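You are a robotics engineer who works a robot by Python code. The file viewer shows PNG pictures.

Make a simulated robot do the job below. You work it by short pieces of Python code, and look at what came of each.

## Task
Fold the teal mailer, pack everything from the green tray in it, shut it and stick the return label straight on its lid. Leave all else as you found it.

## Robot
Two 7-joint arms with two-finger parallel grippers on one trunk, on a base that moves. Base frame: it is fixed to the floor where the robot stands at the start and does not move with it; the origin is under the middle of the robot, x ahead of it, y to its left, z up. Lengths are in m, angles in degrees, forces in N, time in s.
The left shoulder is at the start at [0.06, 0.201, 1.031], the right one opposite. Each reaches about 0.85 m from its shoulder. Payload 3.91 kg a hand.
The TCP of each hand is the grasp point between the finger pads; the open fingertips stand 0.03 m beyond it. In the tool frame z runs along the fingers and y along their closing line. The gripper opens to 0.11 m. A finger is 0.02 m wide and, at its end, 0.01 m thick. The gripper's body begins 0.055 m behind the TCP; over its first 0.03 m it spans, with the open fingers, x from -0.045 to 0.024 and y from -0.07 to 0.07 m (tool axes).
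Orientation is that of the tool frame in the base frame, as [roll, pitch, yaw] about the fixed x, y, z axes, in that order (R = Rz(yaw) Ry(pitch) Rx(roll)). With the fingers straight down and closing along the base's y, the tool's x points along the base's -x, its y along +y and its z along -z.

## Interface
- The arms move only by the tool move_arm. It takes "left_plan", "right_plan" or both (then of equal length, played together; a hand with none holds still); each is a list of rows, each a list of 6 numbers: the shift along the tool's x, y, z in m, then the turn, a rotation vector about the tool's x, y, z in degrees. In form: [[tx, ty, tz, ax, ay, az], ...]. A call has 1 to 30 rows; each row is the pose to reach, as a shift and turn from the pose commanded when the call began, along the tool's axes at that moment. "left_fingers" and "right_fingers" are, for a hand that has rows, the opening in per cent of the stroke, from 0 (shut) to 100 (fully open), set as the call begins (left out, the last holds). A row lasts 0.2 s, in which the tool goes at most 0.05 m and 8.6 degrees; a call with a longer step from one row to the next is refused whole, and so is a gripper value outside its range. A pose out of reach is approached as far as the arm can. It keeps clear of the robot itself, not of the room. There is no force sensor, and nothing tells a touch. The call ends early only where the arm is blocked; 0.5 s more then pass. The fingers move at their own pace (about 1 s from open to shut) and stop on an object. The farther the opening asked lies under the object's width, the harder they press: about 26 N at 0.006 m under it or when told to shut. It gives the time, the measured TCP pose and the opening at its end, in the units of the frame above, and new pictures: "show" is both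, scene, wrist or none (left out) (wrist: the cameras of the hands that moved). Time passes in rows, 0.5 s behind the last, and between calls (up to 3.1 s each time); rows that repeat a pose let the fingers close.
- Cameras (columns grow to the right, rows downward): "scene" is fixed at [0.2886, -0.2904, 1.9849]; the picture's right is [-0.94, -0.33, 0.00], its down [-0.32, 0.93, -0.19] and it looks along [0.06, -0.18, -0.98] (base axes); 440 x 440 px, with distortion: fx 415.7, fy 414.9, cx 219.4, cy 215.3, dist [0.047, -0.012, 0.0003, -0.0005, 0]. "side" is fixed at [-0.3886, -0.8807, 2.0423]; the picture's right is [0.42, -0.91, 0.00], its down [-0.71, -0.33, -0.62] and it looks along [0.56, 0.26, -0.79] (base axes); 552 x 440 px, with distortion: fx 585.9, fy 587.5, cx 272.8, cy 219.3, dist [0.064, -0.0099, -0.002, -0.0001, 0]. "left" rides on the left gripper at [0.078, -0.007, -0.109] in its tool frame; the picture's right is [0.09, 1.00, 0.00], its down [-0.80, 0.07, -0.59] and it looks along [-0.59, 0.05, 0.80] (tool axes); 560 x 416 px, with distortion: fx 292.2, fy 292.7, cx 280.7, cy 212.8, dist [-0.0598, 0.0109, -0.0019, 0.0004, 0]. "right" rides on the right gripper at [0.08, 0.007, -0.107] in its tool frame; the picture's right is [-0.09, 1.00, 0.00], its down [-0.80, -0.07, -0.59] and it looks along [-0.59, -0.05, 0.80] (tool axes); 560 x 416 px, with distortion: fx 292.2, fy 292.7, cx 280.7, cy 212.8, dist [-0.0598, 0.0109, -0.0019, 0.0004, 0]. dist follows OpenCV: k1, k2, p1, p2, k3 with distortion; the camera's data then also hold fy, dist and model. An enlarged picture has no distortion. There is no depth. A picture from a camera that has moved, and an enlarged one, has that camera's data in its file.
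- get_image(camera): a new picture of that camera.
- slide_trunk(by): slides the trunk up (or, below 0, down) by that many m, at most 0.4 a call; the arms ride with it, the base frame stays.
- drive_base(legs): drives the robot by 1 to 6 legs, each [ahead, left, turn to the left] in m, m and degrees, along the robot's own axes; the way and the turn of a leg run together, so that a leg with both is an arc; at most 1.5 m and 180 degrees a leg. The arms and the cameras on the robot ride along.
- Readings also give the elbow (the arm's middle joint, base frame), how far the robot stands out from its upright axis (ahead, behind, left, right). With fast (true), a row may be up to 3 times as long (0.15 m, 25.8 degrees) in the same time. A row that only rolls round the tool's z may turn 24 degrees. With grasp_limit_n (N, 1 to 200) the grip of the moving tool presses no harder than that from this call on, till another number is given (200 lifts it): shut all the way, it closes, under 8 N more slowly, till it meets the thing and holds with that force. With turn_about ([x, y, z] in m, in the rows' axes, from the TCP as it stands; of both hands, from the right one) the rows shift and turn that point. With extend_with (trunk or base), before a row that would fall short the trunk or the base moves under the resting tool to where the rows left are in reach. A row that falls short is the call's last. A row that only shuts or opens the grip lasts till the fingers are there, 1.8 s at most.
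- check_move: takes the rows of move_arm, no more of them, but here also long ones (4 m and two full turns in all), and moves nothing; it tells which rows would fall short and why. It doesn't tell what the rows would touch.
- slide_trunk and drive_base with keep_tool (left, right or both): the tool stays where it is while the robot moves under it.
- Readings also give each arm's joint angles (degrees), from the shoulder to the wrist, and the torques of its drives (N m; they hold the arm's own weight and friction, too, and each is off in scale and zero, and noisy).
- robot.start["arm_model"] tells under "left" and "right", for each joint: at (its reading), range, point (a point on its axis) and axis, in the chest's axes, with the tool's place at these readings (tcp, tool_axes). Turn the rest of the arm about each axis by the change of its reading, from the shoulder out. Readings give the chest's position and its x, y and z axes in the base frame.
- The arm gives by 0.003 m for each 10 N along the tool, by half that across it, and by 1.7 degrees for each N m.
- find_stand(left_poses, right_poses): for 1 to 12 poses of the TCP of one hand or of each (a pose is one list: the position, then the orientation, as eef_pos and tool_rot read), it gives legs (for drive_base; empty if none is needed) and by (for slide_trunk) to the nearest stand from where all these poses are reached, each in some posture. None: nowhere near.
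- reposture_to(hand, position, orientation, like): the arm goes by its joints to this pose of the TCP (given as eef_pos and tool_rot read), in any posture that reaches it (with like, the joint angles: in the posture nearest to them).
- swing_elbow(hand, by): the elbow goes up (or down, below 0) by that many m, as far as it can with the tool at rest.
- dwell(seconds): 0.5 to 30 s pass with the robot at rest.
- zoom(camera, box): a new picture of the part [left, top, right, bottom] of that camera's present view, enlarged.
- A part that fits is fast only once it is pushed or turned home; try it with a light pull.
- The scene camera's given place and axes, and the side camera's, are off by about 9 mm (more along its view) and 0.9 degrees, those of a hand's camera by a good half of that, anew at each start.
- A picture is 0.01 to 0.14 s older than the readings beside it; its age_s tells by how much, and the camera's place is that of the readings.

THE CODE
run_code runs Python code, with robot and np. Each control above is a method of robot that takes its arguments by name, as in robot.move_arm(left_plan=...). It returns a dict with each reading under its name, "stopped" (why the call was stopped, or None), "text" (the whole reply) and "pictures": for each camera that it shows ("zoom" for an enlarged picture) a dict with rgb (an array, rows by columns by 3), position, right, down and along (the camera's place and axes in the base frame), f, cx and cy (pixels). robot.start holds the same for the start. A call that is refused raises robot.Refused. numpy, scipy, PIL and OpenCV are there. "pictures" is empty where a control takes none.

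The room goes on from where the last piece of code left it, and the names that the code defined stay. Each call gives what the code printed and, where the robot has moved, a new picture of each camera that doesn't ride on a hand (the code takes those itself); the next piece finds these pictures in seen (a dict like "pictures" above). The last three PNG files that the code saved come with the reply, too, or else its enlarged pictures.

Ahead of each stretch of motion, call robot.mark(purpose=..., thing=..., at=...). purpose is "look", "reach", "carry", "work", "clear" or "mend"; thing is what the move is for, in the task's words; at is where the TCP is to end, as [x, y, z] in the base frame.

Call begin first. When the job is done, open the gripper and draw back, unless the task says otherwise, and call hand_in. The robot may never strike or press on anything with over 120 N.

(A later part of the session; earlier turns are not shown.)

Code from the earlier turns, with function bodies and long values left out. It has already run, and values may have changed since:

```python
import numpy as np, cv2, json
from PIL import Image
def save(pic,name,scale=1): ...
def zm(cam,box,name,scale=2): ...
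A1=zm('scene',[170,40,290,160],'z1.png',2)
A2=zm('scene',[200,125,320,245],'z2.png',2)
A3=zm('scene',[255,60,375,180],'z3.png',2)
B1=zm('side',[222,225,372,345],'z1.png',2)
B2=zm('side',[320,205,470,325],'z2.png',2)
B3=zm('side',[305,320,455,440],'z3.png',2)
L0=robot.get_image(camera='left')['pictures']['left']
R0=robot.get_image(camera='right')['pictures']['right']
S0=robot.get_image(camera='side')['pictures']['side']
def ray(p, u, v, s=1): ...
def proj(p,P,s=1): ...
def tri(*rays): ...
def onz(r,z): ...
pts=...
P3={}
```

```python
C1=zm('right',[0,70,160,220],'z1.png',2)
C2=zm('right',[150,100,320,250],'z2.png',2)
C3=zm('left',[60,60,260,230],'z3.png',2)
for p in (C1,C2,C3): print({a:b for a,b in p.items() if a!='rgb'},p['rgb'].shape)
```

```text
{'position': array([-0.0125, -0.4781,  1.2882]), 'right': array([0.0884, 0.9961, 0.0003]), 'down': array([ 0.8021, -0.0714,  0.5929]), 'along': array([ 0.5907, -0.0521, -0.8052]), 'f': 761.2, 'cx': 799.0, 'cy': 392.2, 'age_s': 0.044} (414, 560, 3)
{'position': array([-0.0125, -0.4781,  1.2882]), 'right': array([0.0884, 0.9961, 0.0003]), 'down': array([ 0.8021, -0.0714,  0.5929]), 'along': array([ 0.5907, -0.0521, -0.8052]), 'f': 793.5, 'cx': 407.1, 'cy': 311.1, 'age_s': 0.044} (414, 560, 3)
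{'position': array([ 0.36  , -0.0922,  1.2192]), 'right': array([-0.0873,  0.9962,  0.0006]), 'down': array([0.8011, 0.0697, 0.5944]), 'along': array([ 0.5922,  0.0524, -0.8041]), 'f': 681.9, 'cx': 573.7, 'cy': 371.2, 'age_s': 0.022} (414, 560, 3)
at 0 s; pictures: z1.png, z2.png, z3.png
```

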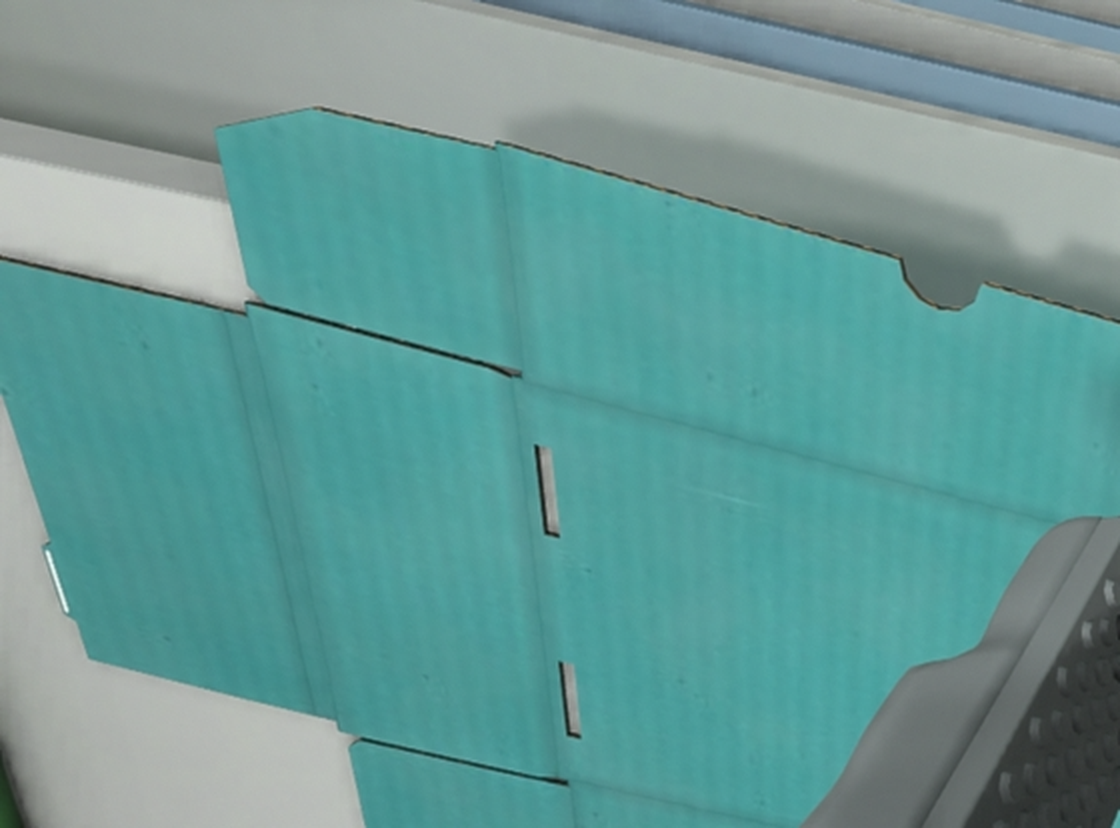

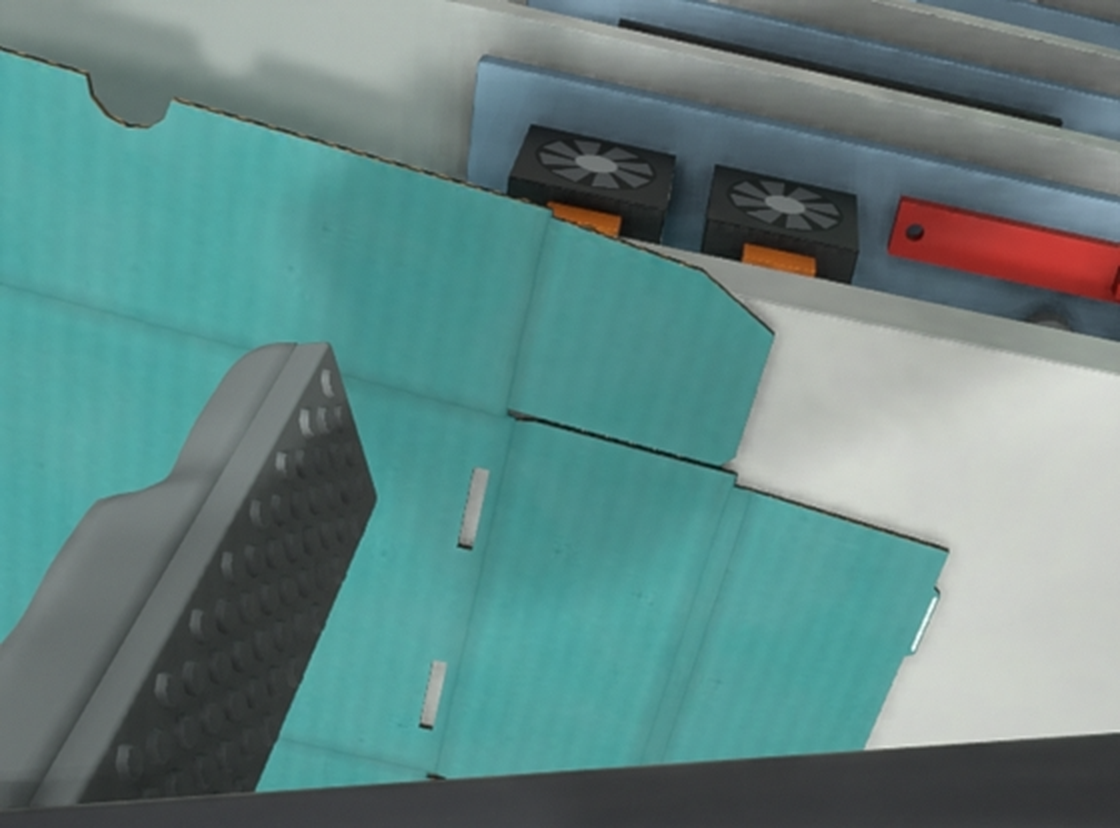

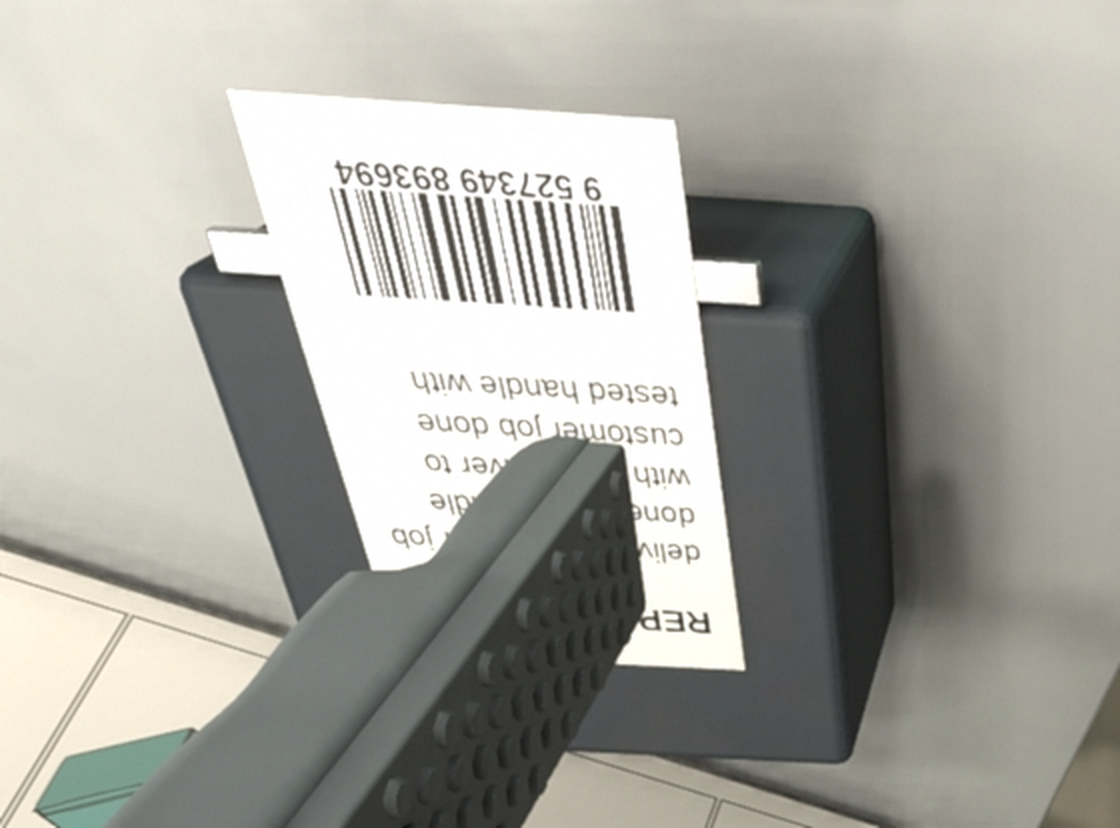

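```python
D1=zm('scene',[80,255,170,345],'z1.png',2)
D2=zm('side',[140,110,230,195],'z2.png',2)
D3=zm('side',[115,210,235,305],'z3.png',2)
```

```text
at 0 s; pictures: z1.png, z2.png, z3.png
```

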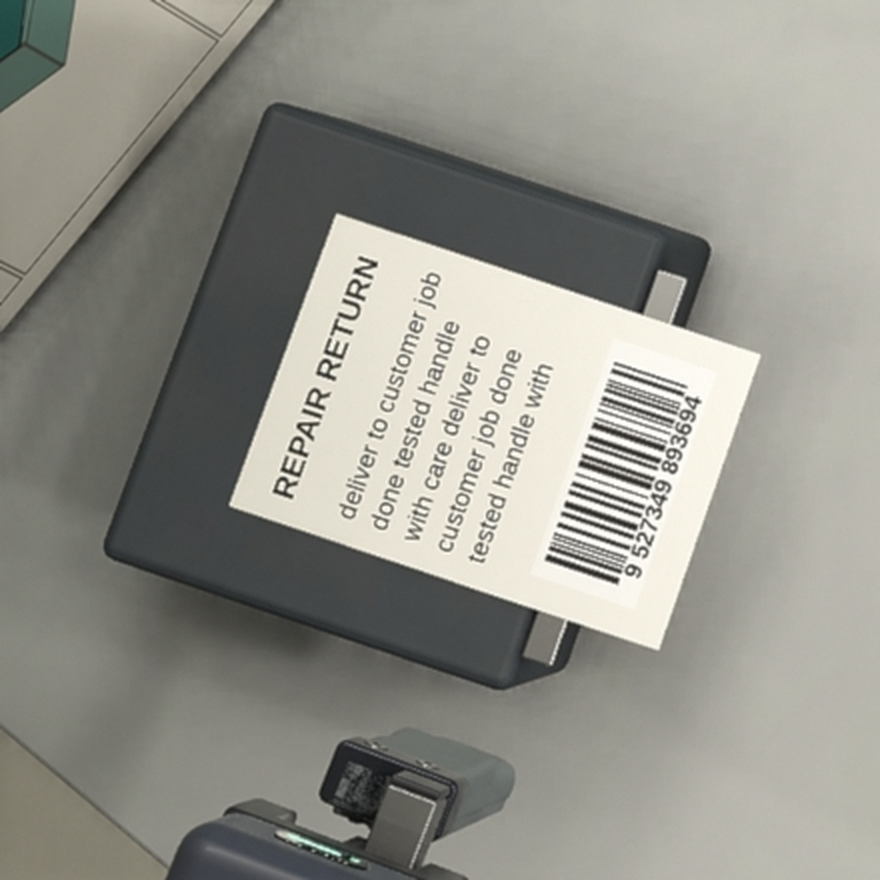

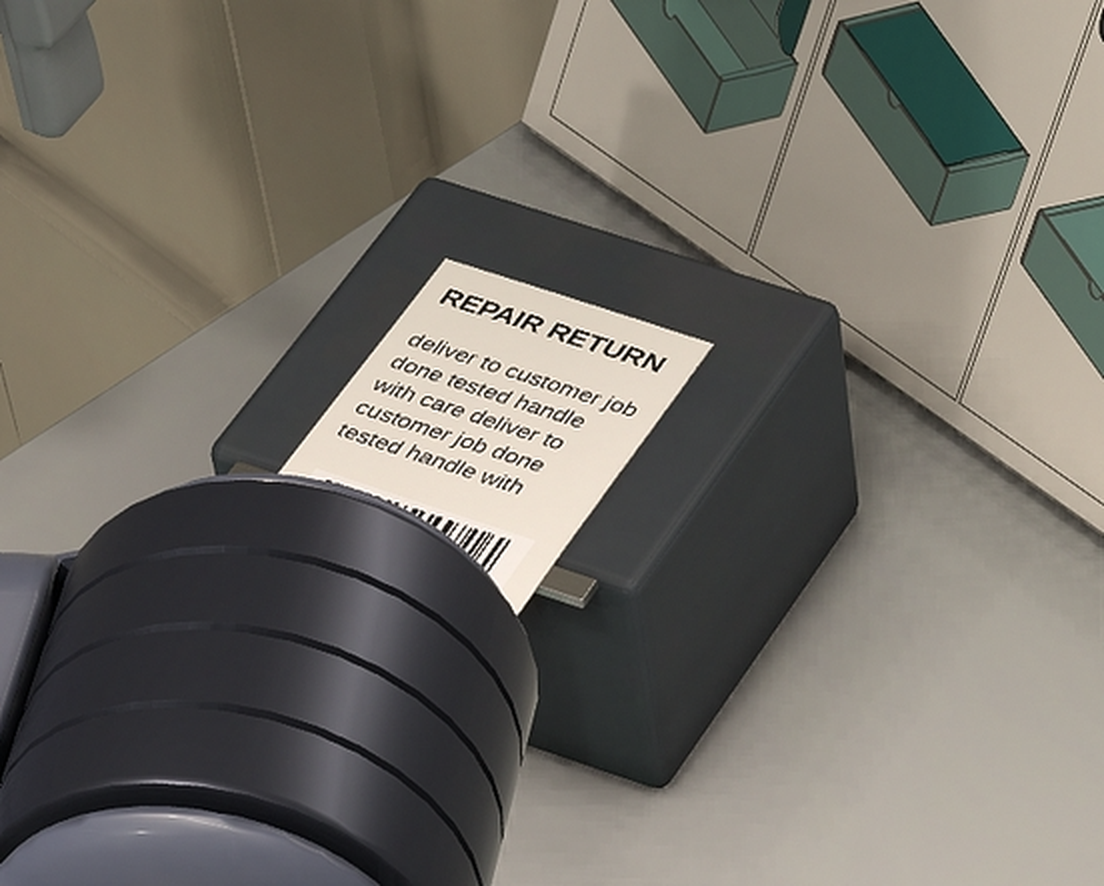

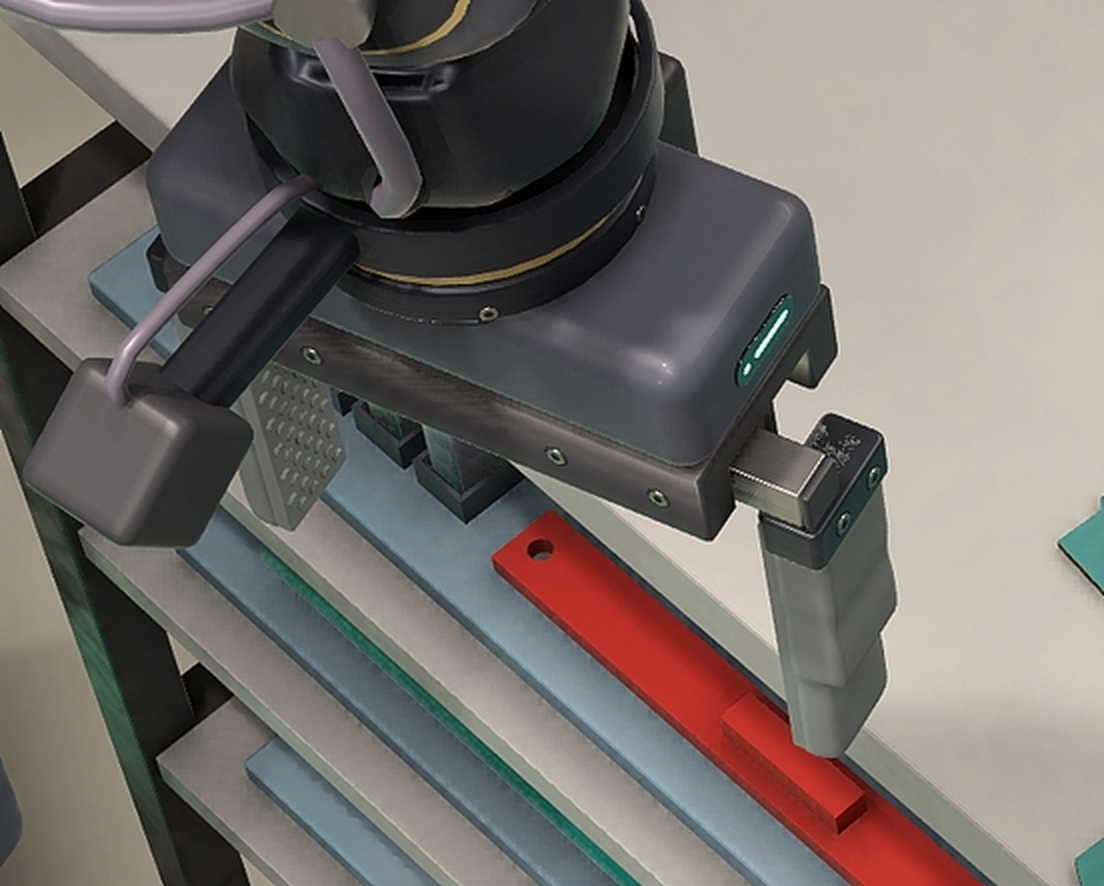

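```python
E1=zm('right',[360,125,460,215],'z1.png',2)
E2=zm('left',[355,150,455,240],'z2.png',2)
E3=zm('right',[440,160,560,260],'z3.png',2)
```

```text
at 0 s; pictures: z1.png, z2.png, z3.png
```

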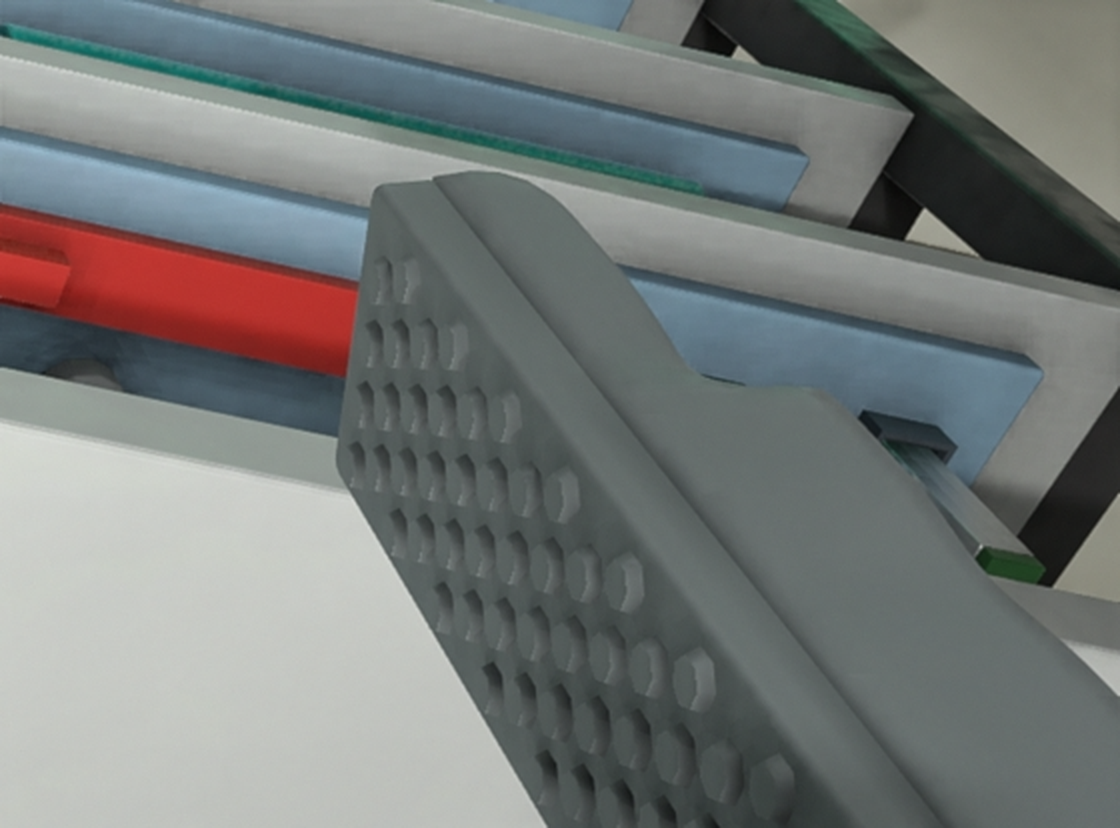

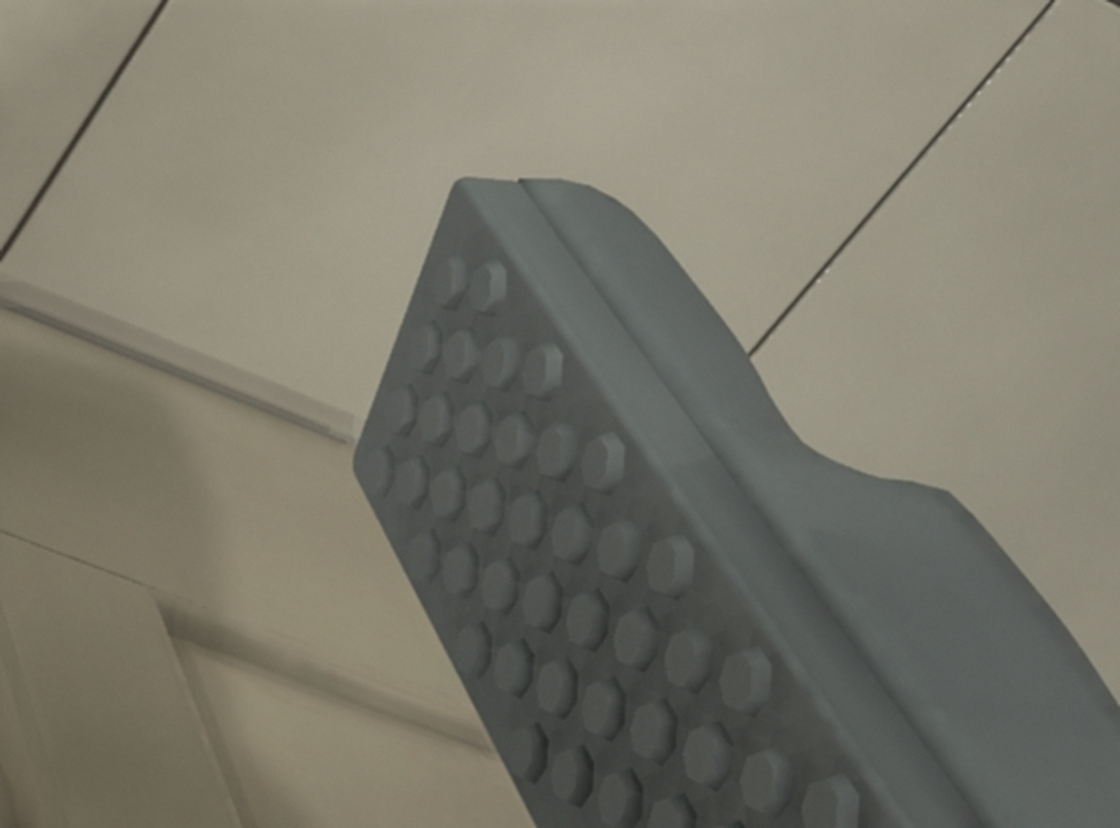

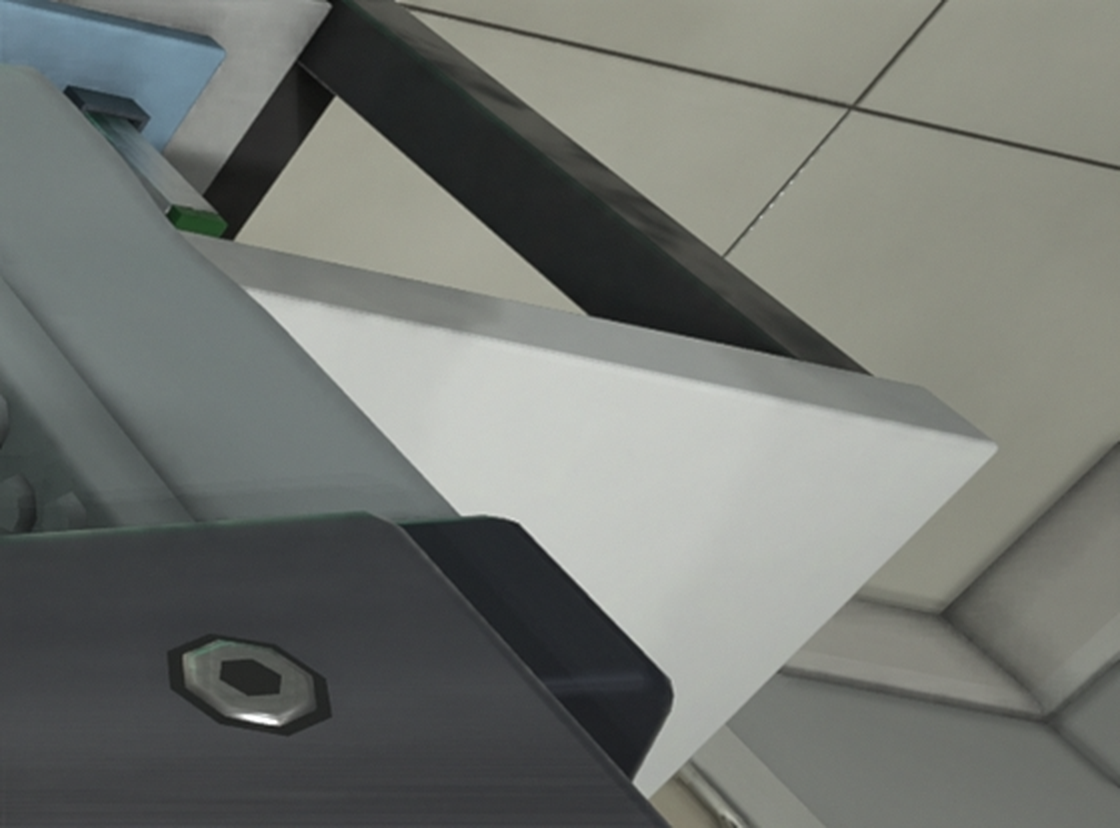

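```python
from scipy.spatial.transform import Rotation as Rot
from scipy.optimize import least_squares
def rpy2R(r): return Rot.from_euler('xyz',r,degrees=True).as_matrix()
def R2rpy(R): return Rot.from_matrix(R).as_euler('xyz',degrees=True)
def camR(p):
    M=np.array([p['right'],p['down'],p['along']],float).T
    U,_,Vt=np.linalg.svd(M); return U@Vt
def corr(p,c):
    q={k:v for k,v in p.items()}
    R=camR(p); q['position']=np.array(p['position'])+R@c[:3]
    R2=R@Rot.from_rotvec(c[3:]).as_matrix()
    q['right'],q['down'],q['along']=R2.T
    return q
obs=[]  # cam, pic, u,v, scale, point name, sigma px
for k,(a,b) in pts.items():
    obs.append(('scene',a[0],a[1],a[2],2,k,1.5)); obs.append(('side',b[0],b[1],b[2],2,k,1.5))
for k,p,u,v in [('Rfear_tip',C1,216,128),('fw_r',C1,497,142),('fr',C1,521,374),('Rout_front',C1,246,301),('Rin_back',C1,89,658),('Rout_back',C1,338,730),('br',C1,567,783),
  ('fw_l',C2,552,209),('Lfear_tip',C2,774,333),('fl',C2,508,411),('Lout_front',C2,737,473),('Lin_front',C2,949,549),('bl',C2,427,776)]:
    obs.append(('right',p,u,v,2,k,2))
for c,k,p,u,v in [('scene','lab_tl',D1,229,505),('scene','lab_tr',D1,336,213),('scene','lab_br',D1,761,354),('scene','lab_bl',D1,659,650),
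  ('side','lab_tl',D2,445,259),('side','lab_tr',D2,713,344),('left','lab_tl',C3,745,670),('left','lab_bl',C3,675,120),('left','lab_br',C3,227,89)]:
    obs.append((c,p,u,v,2,k,1.5))
S_=robot.start
tipobs=[('right',C2,330,343,(0.01,-1)),('right',C2,377,497,(-0.01,-1)),('right',E1,374,185,(0.01,1)),('right',E1,336,468,(-0.01,1)),
        ('left',C3,624,446,(0.01,-1)),('left',C3,645,607,(-0.01,-1)),('left',E2,458,177,(0.01,1)),('left',E2,352,468,(-0.01,1))]
names=list(pts.keys()); labn=['lab_tl','lab_tr','lab_br','lab_bl']
cams=['scene','side','left','right']
def unpack(x):
    C={c:x[6*i:6*i+6] for i,c in enumerate(cams)}
    zb,zl,dy,dz,kx=x[24:29]
    P={}
    for i,k in enumerate(names): P[k]=np.r_[x[29+2*i:31+2*i],zb]
    o=29+2*len(names)
    for i,k in enumerate(labn): P[k]=np.r_[x[o+2*i:o+2+2*i],zl]
    return C,P,(dy,dz,kx)
def res(x):
    C,P,(dy,dz,kx)=unpack(x); r=[]
    for c,p,u,v,s,k,sg in obs:
        r+=list((proj(corr(p,C[c]),P[k],s)[0]-[u,v])/sg)
    for c,p,u,v,(tx,sy) in tipobs:
        Rt=rpy2R(S_[c+'_tool_rot']); W=np.array(S_[c+'_eef_pos'])+Rt@np.array([tx*(1+kx),sy*(0.055+dy),0.03+dz])
        r+=list((proj(corr(p,C[c]),W,2)[0]-[u,v])/5)
    for c in cams:
        k=1 if c in('scene','side') else 0.55
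        r+=list(C[c][:3]/(np.array([0.004,0.004,0.007])*k))+list(C[c][3:]/(np.radians(0.55)*k))
    r+=[dy/0.001,dz/0.001,kx/0.1]
    return np.array(r)
x0=np.r_[np.zeros(24),0.868,0.93,0,0,0,np.concatenate([P3[k][:2] for k in names]),np.tile([0.45,-0.15],4)]
sol=least_squares(res,x0,x_scale=0.001)
CAL,PB,nu=unpack(sol.x)
print('cost',sol.cost,len(sol.fun),nu)
for c in cams: print(c,CAL[c][:3],np.degrees(CAL[c][3:]))
cov=np.linalg.inv(sol.jac.T@sol.jac); print('sd z',np.sqrt(cov[24,24]),np.sqrt(cov[29,29]),np.sqrt(cov[30,30]))
ctr=(PB['bl']+PB['br']+PB['fl']+PB['fr'])/4
ex=(PB['Rin_back']+PB['Rin_front']-PB['Lin_back']-PB['Lin_front']); ex/=np.linalg.norm(ex); ey=np.cross([0,0,1],ex)
RB0=np.array([ex,ey,[0,0,1]]).T
print(ctr,ex,ey,np.degrees(np.arctan2(ey[1],ey[0])))
for k in names+labn: print(k,PB[k],np.round(1000*RB0.T@(PB[k]-ctr),1))
```

```text
cost 40.064918968315816 199 (np.float64(-0.00010109291474584189), np.float64(0.0003724640106219823), np.float64(-0.04548629122703322))
scene [ 0.0091  0.0041 -0.0132] [ 0.1341 -0.3295 -0.2668]
side [0.0002 0.0015 0.0125] [ 0.1934  0.2457 -0.2195]
left [-0.0018 -0.001   0.0124] [ 0.2564  0.274  -0.2207]
right [-0.0038  0.0066 -0.0075] [-0.0599 -0.5637  0.3327]
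sd z 0.0021803552914049207 0.001328571391677273 0.000978645055482502
[ 0.2353 -0.7324  0.878 ] [-0.3882 -0.9216  0.    ] [ 0.9216 -0.3882  0.    ] -22.840257444678166
Lin_back [ 0.3982 -0.5216  0.878 ] [-257.5   68.3    0. ]
Lin_front [ 0.272  -0.4688  0.878 ] [-257.2  -68.5    0. ]
Lout_back [ 0.3766 -0.5908  0.878 ] [-185.3   75.2    0. ]
Lout_front [ 0.2374 -0.5325  0.878 ] [-185.1  -75.8    0. ]
bl [ 0.3497 -0.6574  0.878 ] [-113.6   76.2    0. ]
fl [ 0.2095 -0.5979  0.878 ] [-114.   -76.1    0. ]
Lfear_tip [ 0.1911 -0.5157  0.878 ] [-182.6 -124.8    0. ]
Lbear_tip [ 0.4209 -0.6124  0.878 ] [-182.7  124.4    0. ]
fw_l [ 0.1488 -0.5726  0.878 ] [-113.7 -141.8    0. ]
bw_l [ 0.4105 -0.6838  0.878 ] [-112.8  142.5    0. ]
lid_fl [ 0.5413 -0.7476  0.878 ] [-104.8  287.8    0. ]
lid_fr [ 0.4594 -0.9415  0.878 ] [105.7 287.6   0. ]
lid_bl [ 0.41   -0.6917  0.878 ] [-105.4  145.1    0. ]
lid_br [ 0.3274 -0.8864  0.878 ] [106.2 144.6   0. ]
dustL_tip [ 0.5384 -0.6826  0.878 ] [-163.6  260.     0. ]
dustR_tip [ 0.411  -0.9849  0.878 ] [164.5 259.9   0. ]
dustL_2 [ 0.4892 -0.6618  0.878 ] [-163.6  206.5    0. ]
dustR_2 [ 0.3622 -0.9644  0.878 ] [164.5 207.    0. ]
Rin_back [ 0.198  -0.9965  0.878 ] [257.8  68.1   0. ]
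Rin_front [ 0.0724 -0.943   0.878 ] [257.3 -68.4   0. ]
Rout_back [ 0.2325 -0.9326  0.878 ] [185.6  75.1   0. ]
Rout_front [ 0.0938 -0.8738  0.878 ] [185.2 -75.6   0. ]
br [ 0.2614 -0.8672  0.878 ] [114.   76.3   0. ]
fr [ 0.1208 -0.8074  0.878 ] [113.5 -76.5   0. ]
Rfear_tip [ 0.0495 -0.8526  0.878 ] [ 182.8 -124.6    0. ]
Rbear_tip [ 0.2789 -0.9496  0.878 ] [183.2 124.4   0. ]
fw_r [ 0.0603 -0.7816  0.878 ] [ 113.3 -142.2    0. ]
bw_r [ 0.3219 -0.8928  0.878 ] [114.2 142.    0. ]
lab_tl [ 0.5422 -0.1675  0.9509] [-639.8   63.5   72.8]
lab_tr [ 0.5443 -0.2437  0.9509] [-570.4   95.    72.8]
lab_br [ 0.4295 -0.2471  0.9509] [-522.6   -9.4   72.8]
lab_bl [ 0.4274 -0.1706  0.9509] [-592.3  -41.1   72.8]
at 0 s; pictures: none, as the robot has not moved
```

```python
from PIL import ImageDraw
def ortho(p,cam,ctr,RB,xr,yr,z=0,res_=0.001,grid=0.05):
    q=corr(p,CAL[cam])
    xs=np.arange(xr[0],xr[1],res_); ys=np.arange(yr[1],yr[0],-res_)
    X,Y=np.meshgrid(xs,ys); Pw=ctr+np.stack([X.ravel(),Y.ravel(),np.full(X.size,z)],1)@RB.T
    uv=proj(q,Pw).astype(np.float32)
    im=cv2.remap(np.asarray(p['rgb']).astype(np.uint8),uv[:,0].reshape(X.shape),uv[:,1].reshape(X.shape),cv2.INTER_CUBIC)
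    im=Image.fromarray(im); d=ImageDraw.Draw(im,'RGBA')
    if grid:
        for g in np.arange(np.ceil(xr[0]/grid)*grid,xr[1],grid):
            u=(g-xr[0])/res_; d.line([u,0,u,im.height],fill=(255,255,0,70)); d.text((u+2,2),'%d'%round(g*1000),fill=(255,0,0,255))
        for g in np.arange(np.ceil(yr[0]/grid)*grid,yr[1],grid):
            v=(yr[1]-g)/res_; d.line([0,v,im.width,v],fill=(255,255,0,70)); d.text((2,v+2),'%d'%round(g*1000),fill=(255,0,0,255))
    return im
SC0=robot.get_image(camera='scene')['pictures']['scene']
ortho(SC0,'scene',ctr,RB0,(-0.9,0.7),(-0.4,0.55),res_=0.00125,grid=0.1).save('z1.png')
ortho(B3,'side',ctr,RB0,(0.06,0.28),(-0.15,0.15),res_=0.00028,grid=0.02).save('z2.png')
ortho(A1,'scene',ctr,RB0,(-0.18,0.18),(0.12,0.37),res_=0.00033,grid=0.02).save('z3.png')
```

```text
at 0 s; pictures: z1.png, z2.png, z3.png
```

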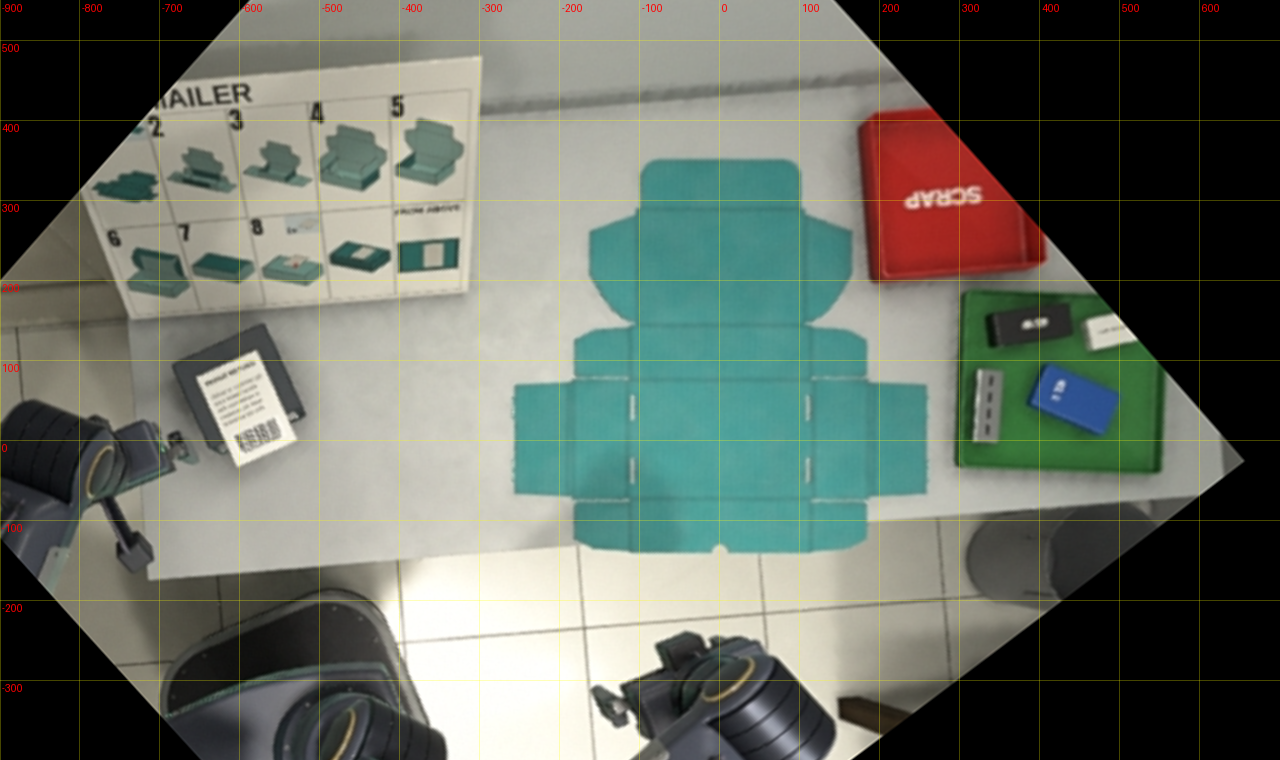

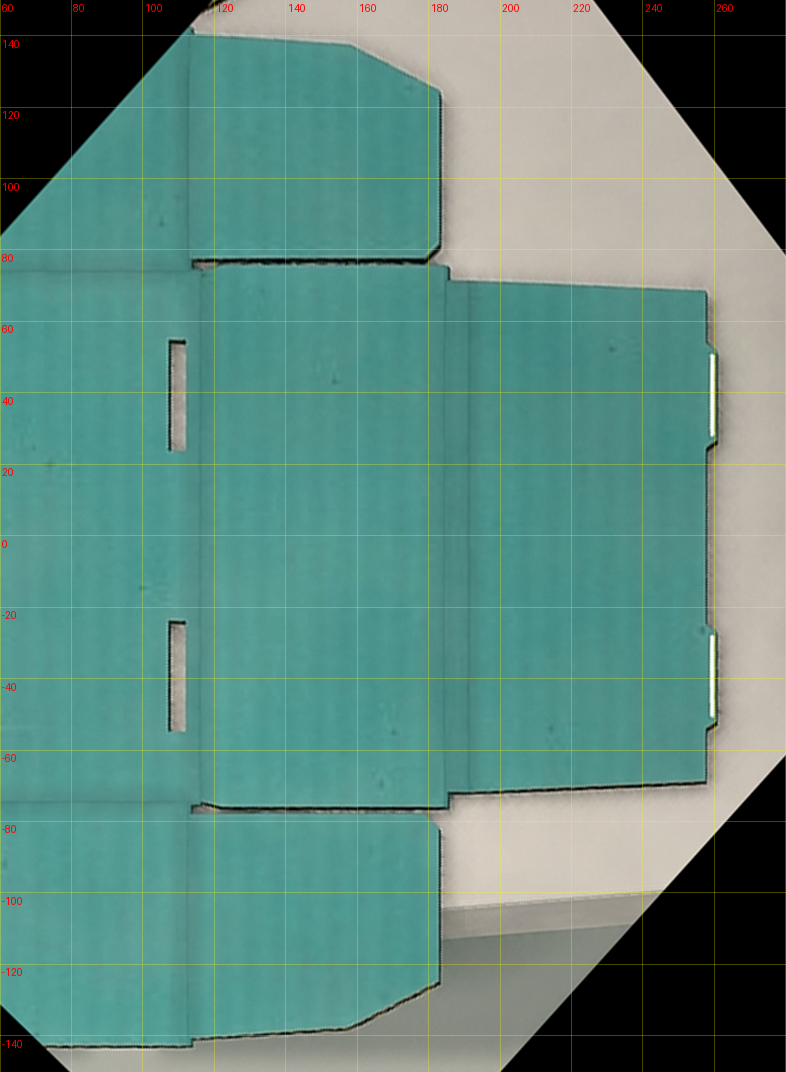

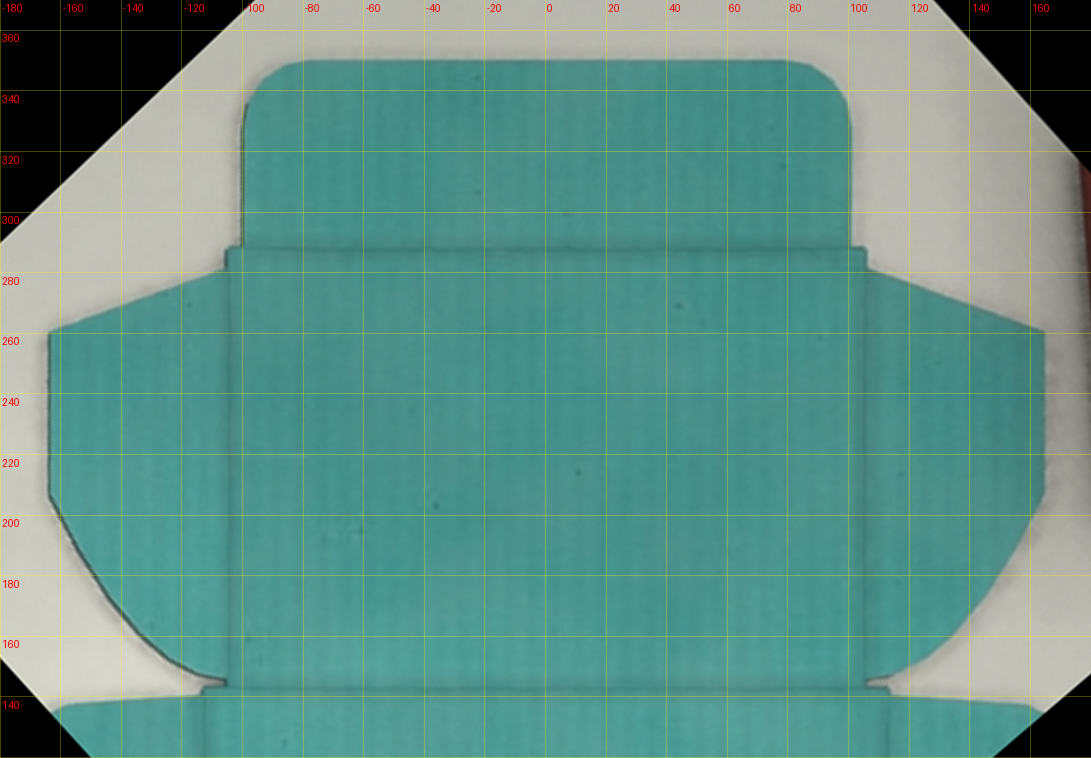

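```python
ortho(SC0,'scene',ctr,RB0,(-1.2,1.2),(-1.2,0.4),z=-ctr[2],res_=0.002,grid=0.2).save('z1.png')
ortho(S0,'side',ctr,RB0,(-1.2,1.2),(-1.2,0.4),z=-ctr[2],res_=0.002,grid=0.2).save('z2.png')
zm('scene',[380,120,440,220],'z3.png',2)
print('robot in blank frame',RB0.T@(np.array([0,0,0])-ctr))
for c,p in (('scene',SC0),('side',S0)): print(c,RB0.T@(corr(p,CAL[c])['position']-ctr))
```

```text
robot in blank frame [-0.5837 -0.5012 -0.878 ]
scene [-0.4268 -0.1336  1.1191]
side [ 0.3741 -0.5129  1.1535]
at 0 s; pictures: z1.png, z2.png, z3.png
```

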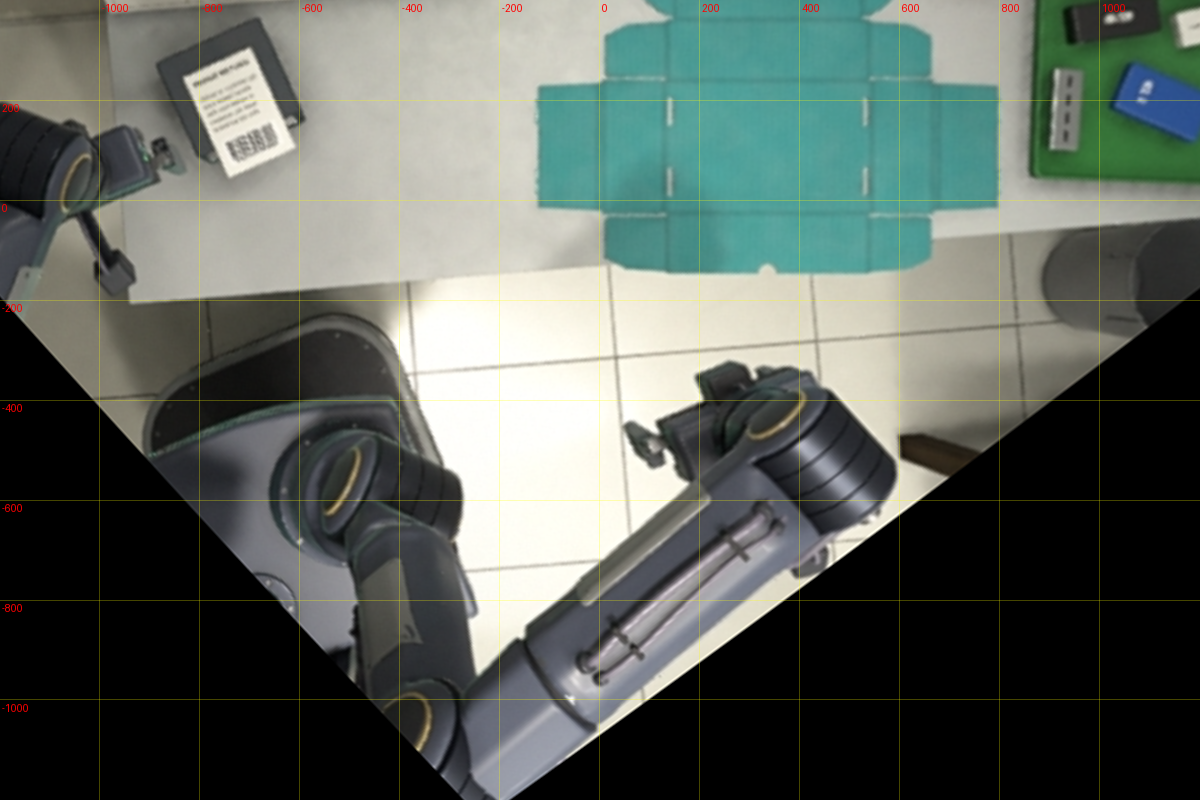

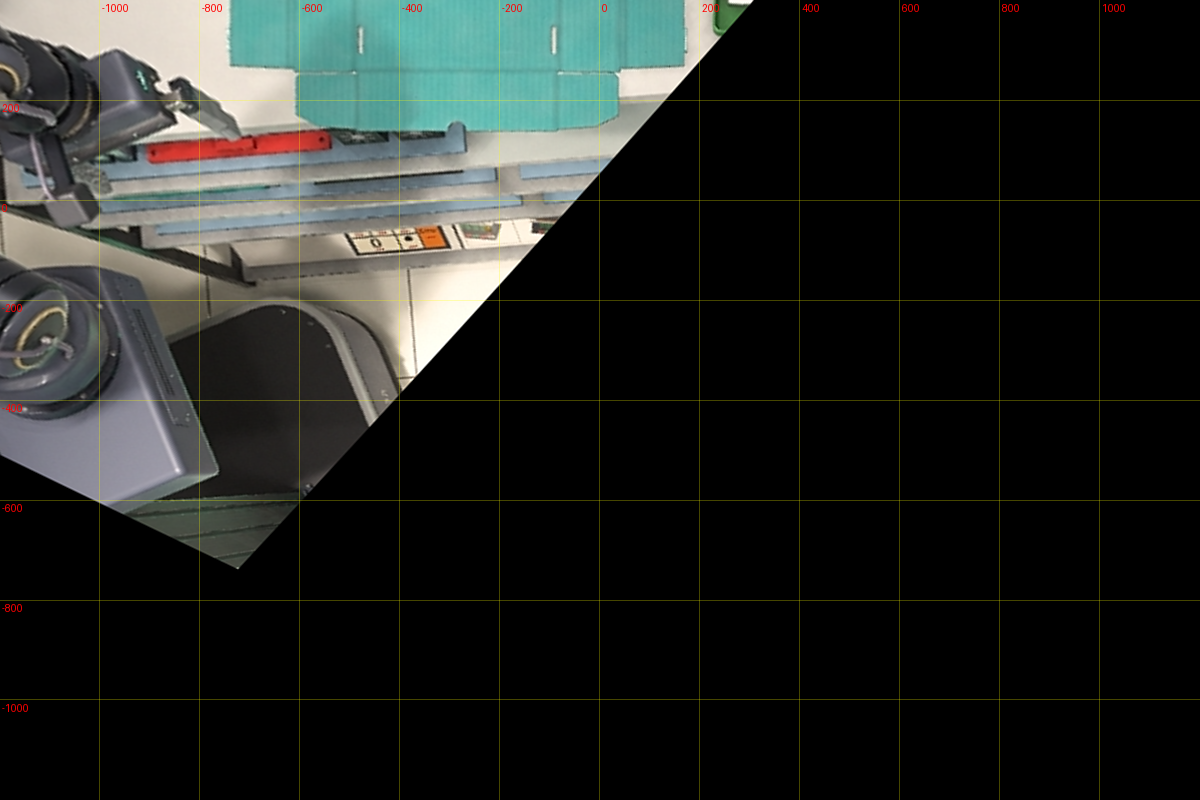

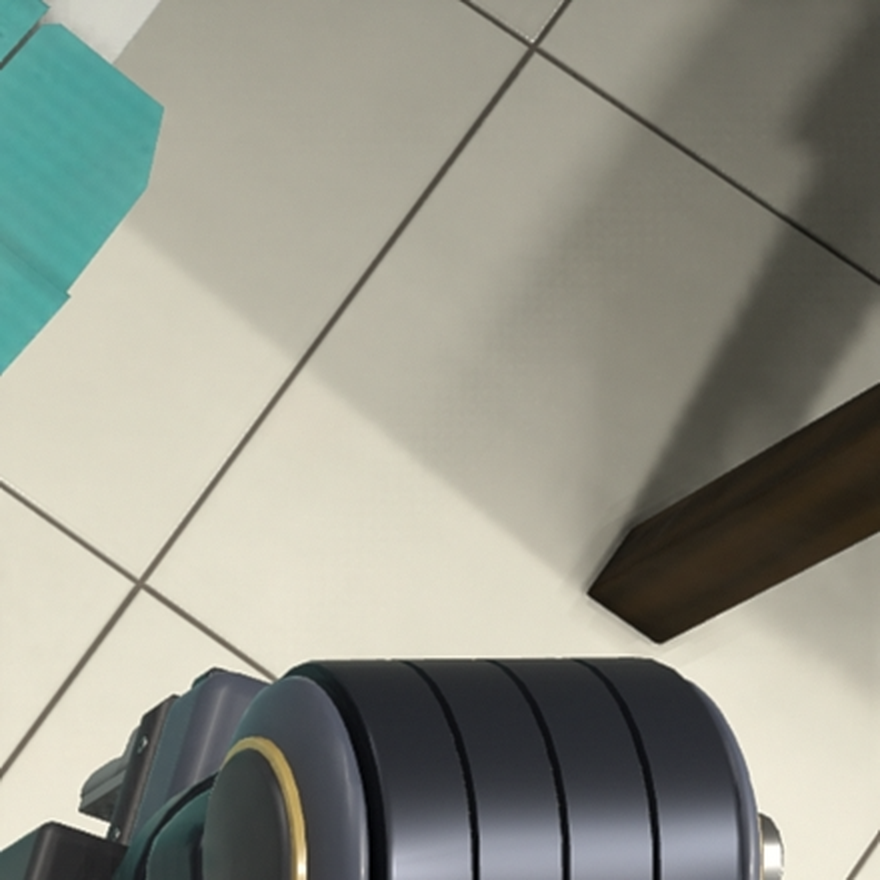

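```python
import inspect
AM=robot.start['arm_model']
def fk(hand,q,chest=None,full=False):
    m=AM[hand]; R=np.eye(3); t=np.zeros(3); pts_=[]; axs=[]
    for i in range(7):
        a=np.array(m['axis'][i]); a=a/np.linalg.norm(a); p=np.array(m['point'][i])
        pts_.append(R@p+t); axs.append(R@a)
        Ri=Rot.from_rotvec(a*np.radians(q[i]-m['at'][i])).as_matrix()
        t=R@(p-Ri@p)+t; R=R@Ri
    P=R@np.array(m['tcp'])+t; Rt=R@np.array(m['tool_axes']).T
    pts_=np.array(pts_); axs=np.array(axs)
    if chest is not None:
        cp,cR=chest; P=cR@P+cp; Rt=cR@Rt; pts_=pts_@cR.T+cp; axs=axs@cR.T
    return (P,Rt,pts_,axs) if full else (P,Rt)
def ik(hand,P,R,q0,chest,it=60,wn=0.15):
    q=np.array(q0,float); rg=np.array(AM[hand]['range']); mid=rg.mean(1); hw=(rg[:,1]-rg[:,0])/2
    for k in range(it):
        p,Rt,pp,ax=fk(hand,q,chest,True)
        e=np.r_[P-p,0.3*Rot.from_matrix(R@Rt.T).as_rotvec()]
        J=np.vstack([np.cross(ax,p-pp).T,0.3*ax.T])
        Ji=J.T@np.linalg.inv(J@J.T+1e-4*np.eye(6))
        g=-wn*((q-mid)/hw)**3*(1 if k<it-12 else 0)
        dq=Ji@e+(np.eye(7)-Ji@J)@g
        dq*=min(1,0.25/max(1e-9,np.abs(dq).max()))
        q=np.clip(q+np.degrees(dq),rg[:,0]+3,rg[:,1]-3)
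    p,Rt,pp,ax=fk(hand,q,chest,True)
    return q,np.linalg.norm(P-p),np.degrees(np.linalg.norm(Rot.from_matrix(R@Rt.T).as_rotvec())),pp
def unit(v): v=np.array(v,float); return v/np.linalg.norm(v)
def frame(z,x):
    z=unit(z); x=np.array(x,float); x=unit(x-z*(x@z)); return np.array([x,np.cross(z,x),z]).T
def rx(a): return Rot.from_euler('x',a,degrees=True).as_matrix()
def ry(a): return Rot.from_euler('y',a,degrees=True).as_matrix()
def rz(a): return Rot.from_euler('z',a,degrees=True).as_matrix()
sd=lambda a:np.sin(np.radians(a)); cd=lambda a:np.cos(np.radians(a))
DOWN=frame([0,0,-1],[0,-1,0])   # in the blank's frame: camera toward the robot
def ear_pose(phi,al,psi,s=0.055,h=0.042,side=1):
    u=np.array([0,cd(phi),sd(phi)]); n=np.array([0,-sd(phi),cd(phi)]); e=cd(al)*np.array([side,0,0])+sd(al)*n
    P=np.array([side*0.113,0.0743,0])+h*u+s*e
    return P,frame(-(cd(psi)*e+sd(psi)*u),u)
def test_stand(Yr,Xr=0,dz=0):
    chest=(np.array([Xr,Yr,1.0313+dz-0.878]),rz(90))
    out=[]
    q=np.array(AM['right']['at'])
    seq=[('ready',np.array([0.12,-0.17,0.15]),rx(20)@DOWN),
         ('fw0',np.array([0.09,-0.155,0.003]),rx(40)@DOWN),('fw1',np.array([0.09,-0.06,0.07]),rx(30)@DOWN),
         ('flick',np.array([0.158,0.11,0.03]),DOWN)]
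    for ph,al,ps in [(0,45,0),(30,35,0),(55,25,10),(75,10,35),(90,0,40),(120,0,40)]:
        P,R=ear_pose(ph,al,ps); R=R@rz(180) if False else R
        seq.append((f'ear{ph}',P,R))
    for nme,P,R in seq:
        q,e,er,pp=ik('right',P,R,q,chest); print(nme,np.round(q),round(e,4),round(er,1),np.round(pp[3],2))
test_stand(-0.52)
```

```text
ready [ 71. -32.  84. 125.  12.  44.   5.] 0.0 0.0 [ 0.14 -0.52  0.48]
fw0 [ 97. -56. 122. 143. -12. -20.  53.] 0.0 0.0 [ 0.   -0.42  0.43]
fw1 [107. -44. 116. 119.  35.  18. -12.] 0.0 0.0 [ 0.07 -0.39  0.46]
flick [126. -79.  96.  63.  60.  81. -24.] 0.164 17.2 [-0.03 -0.27  0.3 ]
ear0 [ 126.  -57.  125.   79.   65.   80. -169.] 0.2968 26.6 [ 0.05 -0.29  0.4 ]
ear30 [ 126.  -69.  102.   90.   99.   92. -169.] 0.221 69.1 [ 0.   -0.28  0.36]
ear55 [ 126.  -81.   71.   90.  161.  112. -169.] 0.3479 64.6 [-0.04 -0.26  0.3 ]
ear75 [ 126.  -81.   66.   79.  161.  112. -169.] 0.4043 79.2 [-0.04 -0.26  0.3 ]
ear90 [ 126.  -81.   64.   77.  161.  112. -169.] 0.4153 94.3 [-0.04 -0.26  0.3 ]
ear120 [ 126.  -81.   62.   90.  161.  112. -169.] 0.3807 125.5 [-0.04 -0.26  0.3 ]
at 0 s; pictures: none, as the robot has not moved
```

```python
def ik(hand,P,R,q0,chest,it=50,wn=0.2):
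    q=np.array(q0,float); rg=np.array(AM[hand]['range']); mid=rg.mean(1); hw=(rg[:,1]-rg[:,0])/2
    for k in range(it):
        p,Rt,pp,ax=fk(hand,q,chest,True)
        e=np.r_[P-p,0.3*Rot.from_matrix(R@Rt.T).as_rotvec()]
        J=np.vstack([np.cross(ax,p-pp).T,0.3*ax.T])
        Ji=J.T@np.linalg.inv(J@J.T+1e-4*np.eye(6))
        g=-wn*(((q-mid)/hw)**7*2+np.radians(q)*np.array([0.3,0,0.6,0,0.05,0,0]))*(1 if k<it-10 else 0)
        dq=Ji@e+(np.eye(7)-Ji@J)@g
        dq*=min(1,0.25/max(1e-9,np.abs(dq).max()))
        q=np.clip(q+np.degrees(dq),rg[:,0]+3,rg[:,1]-3)
    p,Rt,pp,ax=fk(hand,q,chest,True)
    return q,np.linalg.norm(P-p),np.degrees(np.linalg.norm(Rot.from_matrix(R@Rt.T).as_rotvec())),pp
def test_stand(Yr,Xr=0,dz=0):
    chest=(np.array([Xr,Yr,1.0313+dz-0.878]),rz(90))
    q=np.array([0,0,0,100,0,70,0.])
    seq=[('ready',np.array([0.12,-0.17,0.15]),rx(20)@DOWN),
         ('fw0',np.array([0.09,-0.155,0.003]),rx(40)@DOWN),('fw1',np.array([0.09,-0.06,0.07]),rx(30)@DOWN),
         ('flick',np.array([0.158,0.11,0.03]),DOWN)]
    for ph,al,ps in [(0,45,0),(30,35,0),(55,25,20),(75,10,40),(90,0,50),(120,0,50)]:
        P,R=ear_pose(ph,al,ps); R=R@rz(180)
        seq.append((f'ear{ph}',P,R))
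    seq+=[('side',np.array([0.22,0,0.03]),DOWN),('side2',np.array([0.1,0,0.05]),DOWN),('tray',np.array([0.48,0.135,0.035]),DOWN),('dust',np.array([0.17,0.074,0.16]),frame([-1,0,-0.5],[0,0,-1]))]
    for nme,P,R in seq:
        q,e,er,pp=ik('right',P,R,q,chest); print(nme,np.round(q),round(e,4),round(er,1),np.round(pp[3],2))
test_stand(-0.52); print(); test_stand(-0.50,0,0.05)
```

```text
ready [-22.   2.  11. 125. -36.  52.  52.] 0.0 0.0 [ 0.31 -0.45  0.47]
fw0 [ -10.   37.   23.  143. -121.   54.  138.] 0.0 0.0 [ 0.26 -0.26  0.42]
fw1 [-19.  26.   6. 119. -70.  33.  79.] 0.0 0.0 [ 0.26 -0.32  0.46]
flick [ -7.  58.   0.  54. -21.  71.  14.] 0.0 0.0 [ 0.23 -0.18  0.33]
ear0 [  9.  60.   3.  51.  23.  74. -15.] 0.0 0.0 [ 0.3  -0.17  0.3 ]
ear30 [ 14.  49.   2.  76.  50.  56. -62.] 0.0 0.0 [ 0.34 -0.21  0.34]
ear55 [ 15.  52.   1.  70.  43.  67. -81.] 0.0 0.0 [ 0.33 -0.2   0.33]
ear75 [ 12.  54.   2.  62.  28.  75. -93.] 0.0 0.0 [ 0.32 -0.19  0.32]
ear90 [  10.   51.    2.   66.   19.   68. -106.] 0.0 0.0 [ 0.31 -0.2   0.34]
ear120 [  28.   42.   24.   93.   22.   31. -134.] 0.0 0.0 [ 0.39 -0.26  0.36]
side [ -6.  38.  -8.  88. -19.  56.  11.] 0.0 0.0 [ 0.27 -0.25  0.41]
side2 [-14.  43.   2.  84. -24.  61.  29.] 0.0 0.0 [ 0.23 -0.24  0.41]
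tray [ 22.  81.  -3.   5. -17. 107. -28.] 0.1222 21.6 [ 0.33 -0.15  0.16]
dust [  16.   47.    8.   59.   37.   84. -107.] 0.0 0.0 [ 0.34 -0.22  0.35]

ready [-22.   5.  10. 134. -44.  43.  61.] 0.0 0.0 [ 0.31 -0.41  0.52]
fw0 [   1.   56.   31.  145. -132.   73.  143.] 0.0 0.0 [ 0.27 -0.16  0.38]
fw1 [-17.  32.   7. 125. -90.  31. 100.] 0.0 0.0 [ 0.25 -0.27  0.49]
flick [ -5.  58.   1.  63. -24.  63.  17.] 0.0 0.0 [ 0.24 -0.15  0.38]
ear0 [ 11.  60.   3.  59.  24.  67. -21.] 0.0 0.0 [ 0.31 -0.15  0.34]
ear30 [ 17.  53.   2.  81.  53.  53. -71.] 0.0 0.0 [ 0.34 -0.18  0.37]
ear55 [ 17.  54.   0.  75.  45.  63. -88.] 0.0 0.0 [ 0.34 -0.18  0.36]
ear75 [  14.   56.    1.   68.   29.   68. -100.] 0.0 0.0 [ 0.33 -0.17  0.36]
ear90 [  12.   52.    3.   72.   20.   61. -111.] 0.0 0.0 [ 0.32 -0.18  0.38]
ear120 [  37.   48.   33.   98.   10.   23. -132.] 0.0 0.0 [ 0.42 -0.24  0.36]
side [ -8.  41. -13.  94. -16.  46.  10.] 0.0 0.0 [ 0.26 -0.22  0.45]
side2 [-14.  45.   1.  91. -26.  52.  32.] 0.0 0.0 [ 0.23 -0.21  0.45]
tray [ 23.  69.  -3.  19. -15.  84. -23.] 0.0 0.0 [ 0.36 -0.15  0.27]
dust [  18.   47.    8.   68.   37.   79. -114.] 0.0 0.0 [ 0.35 -0.2   0.39]
at 0 s; pictures: none, as the robot has not moved
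```

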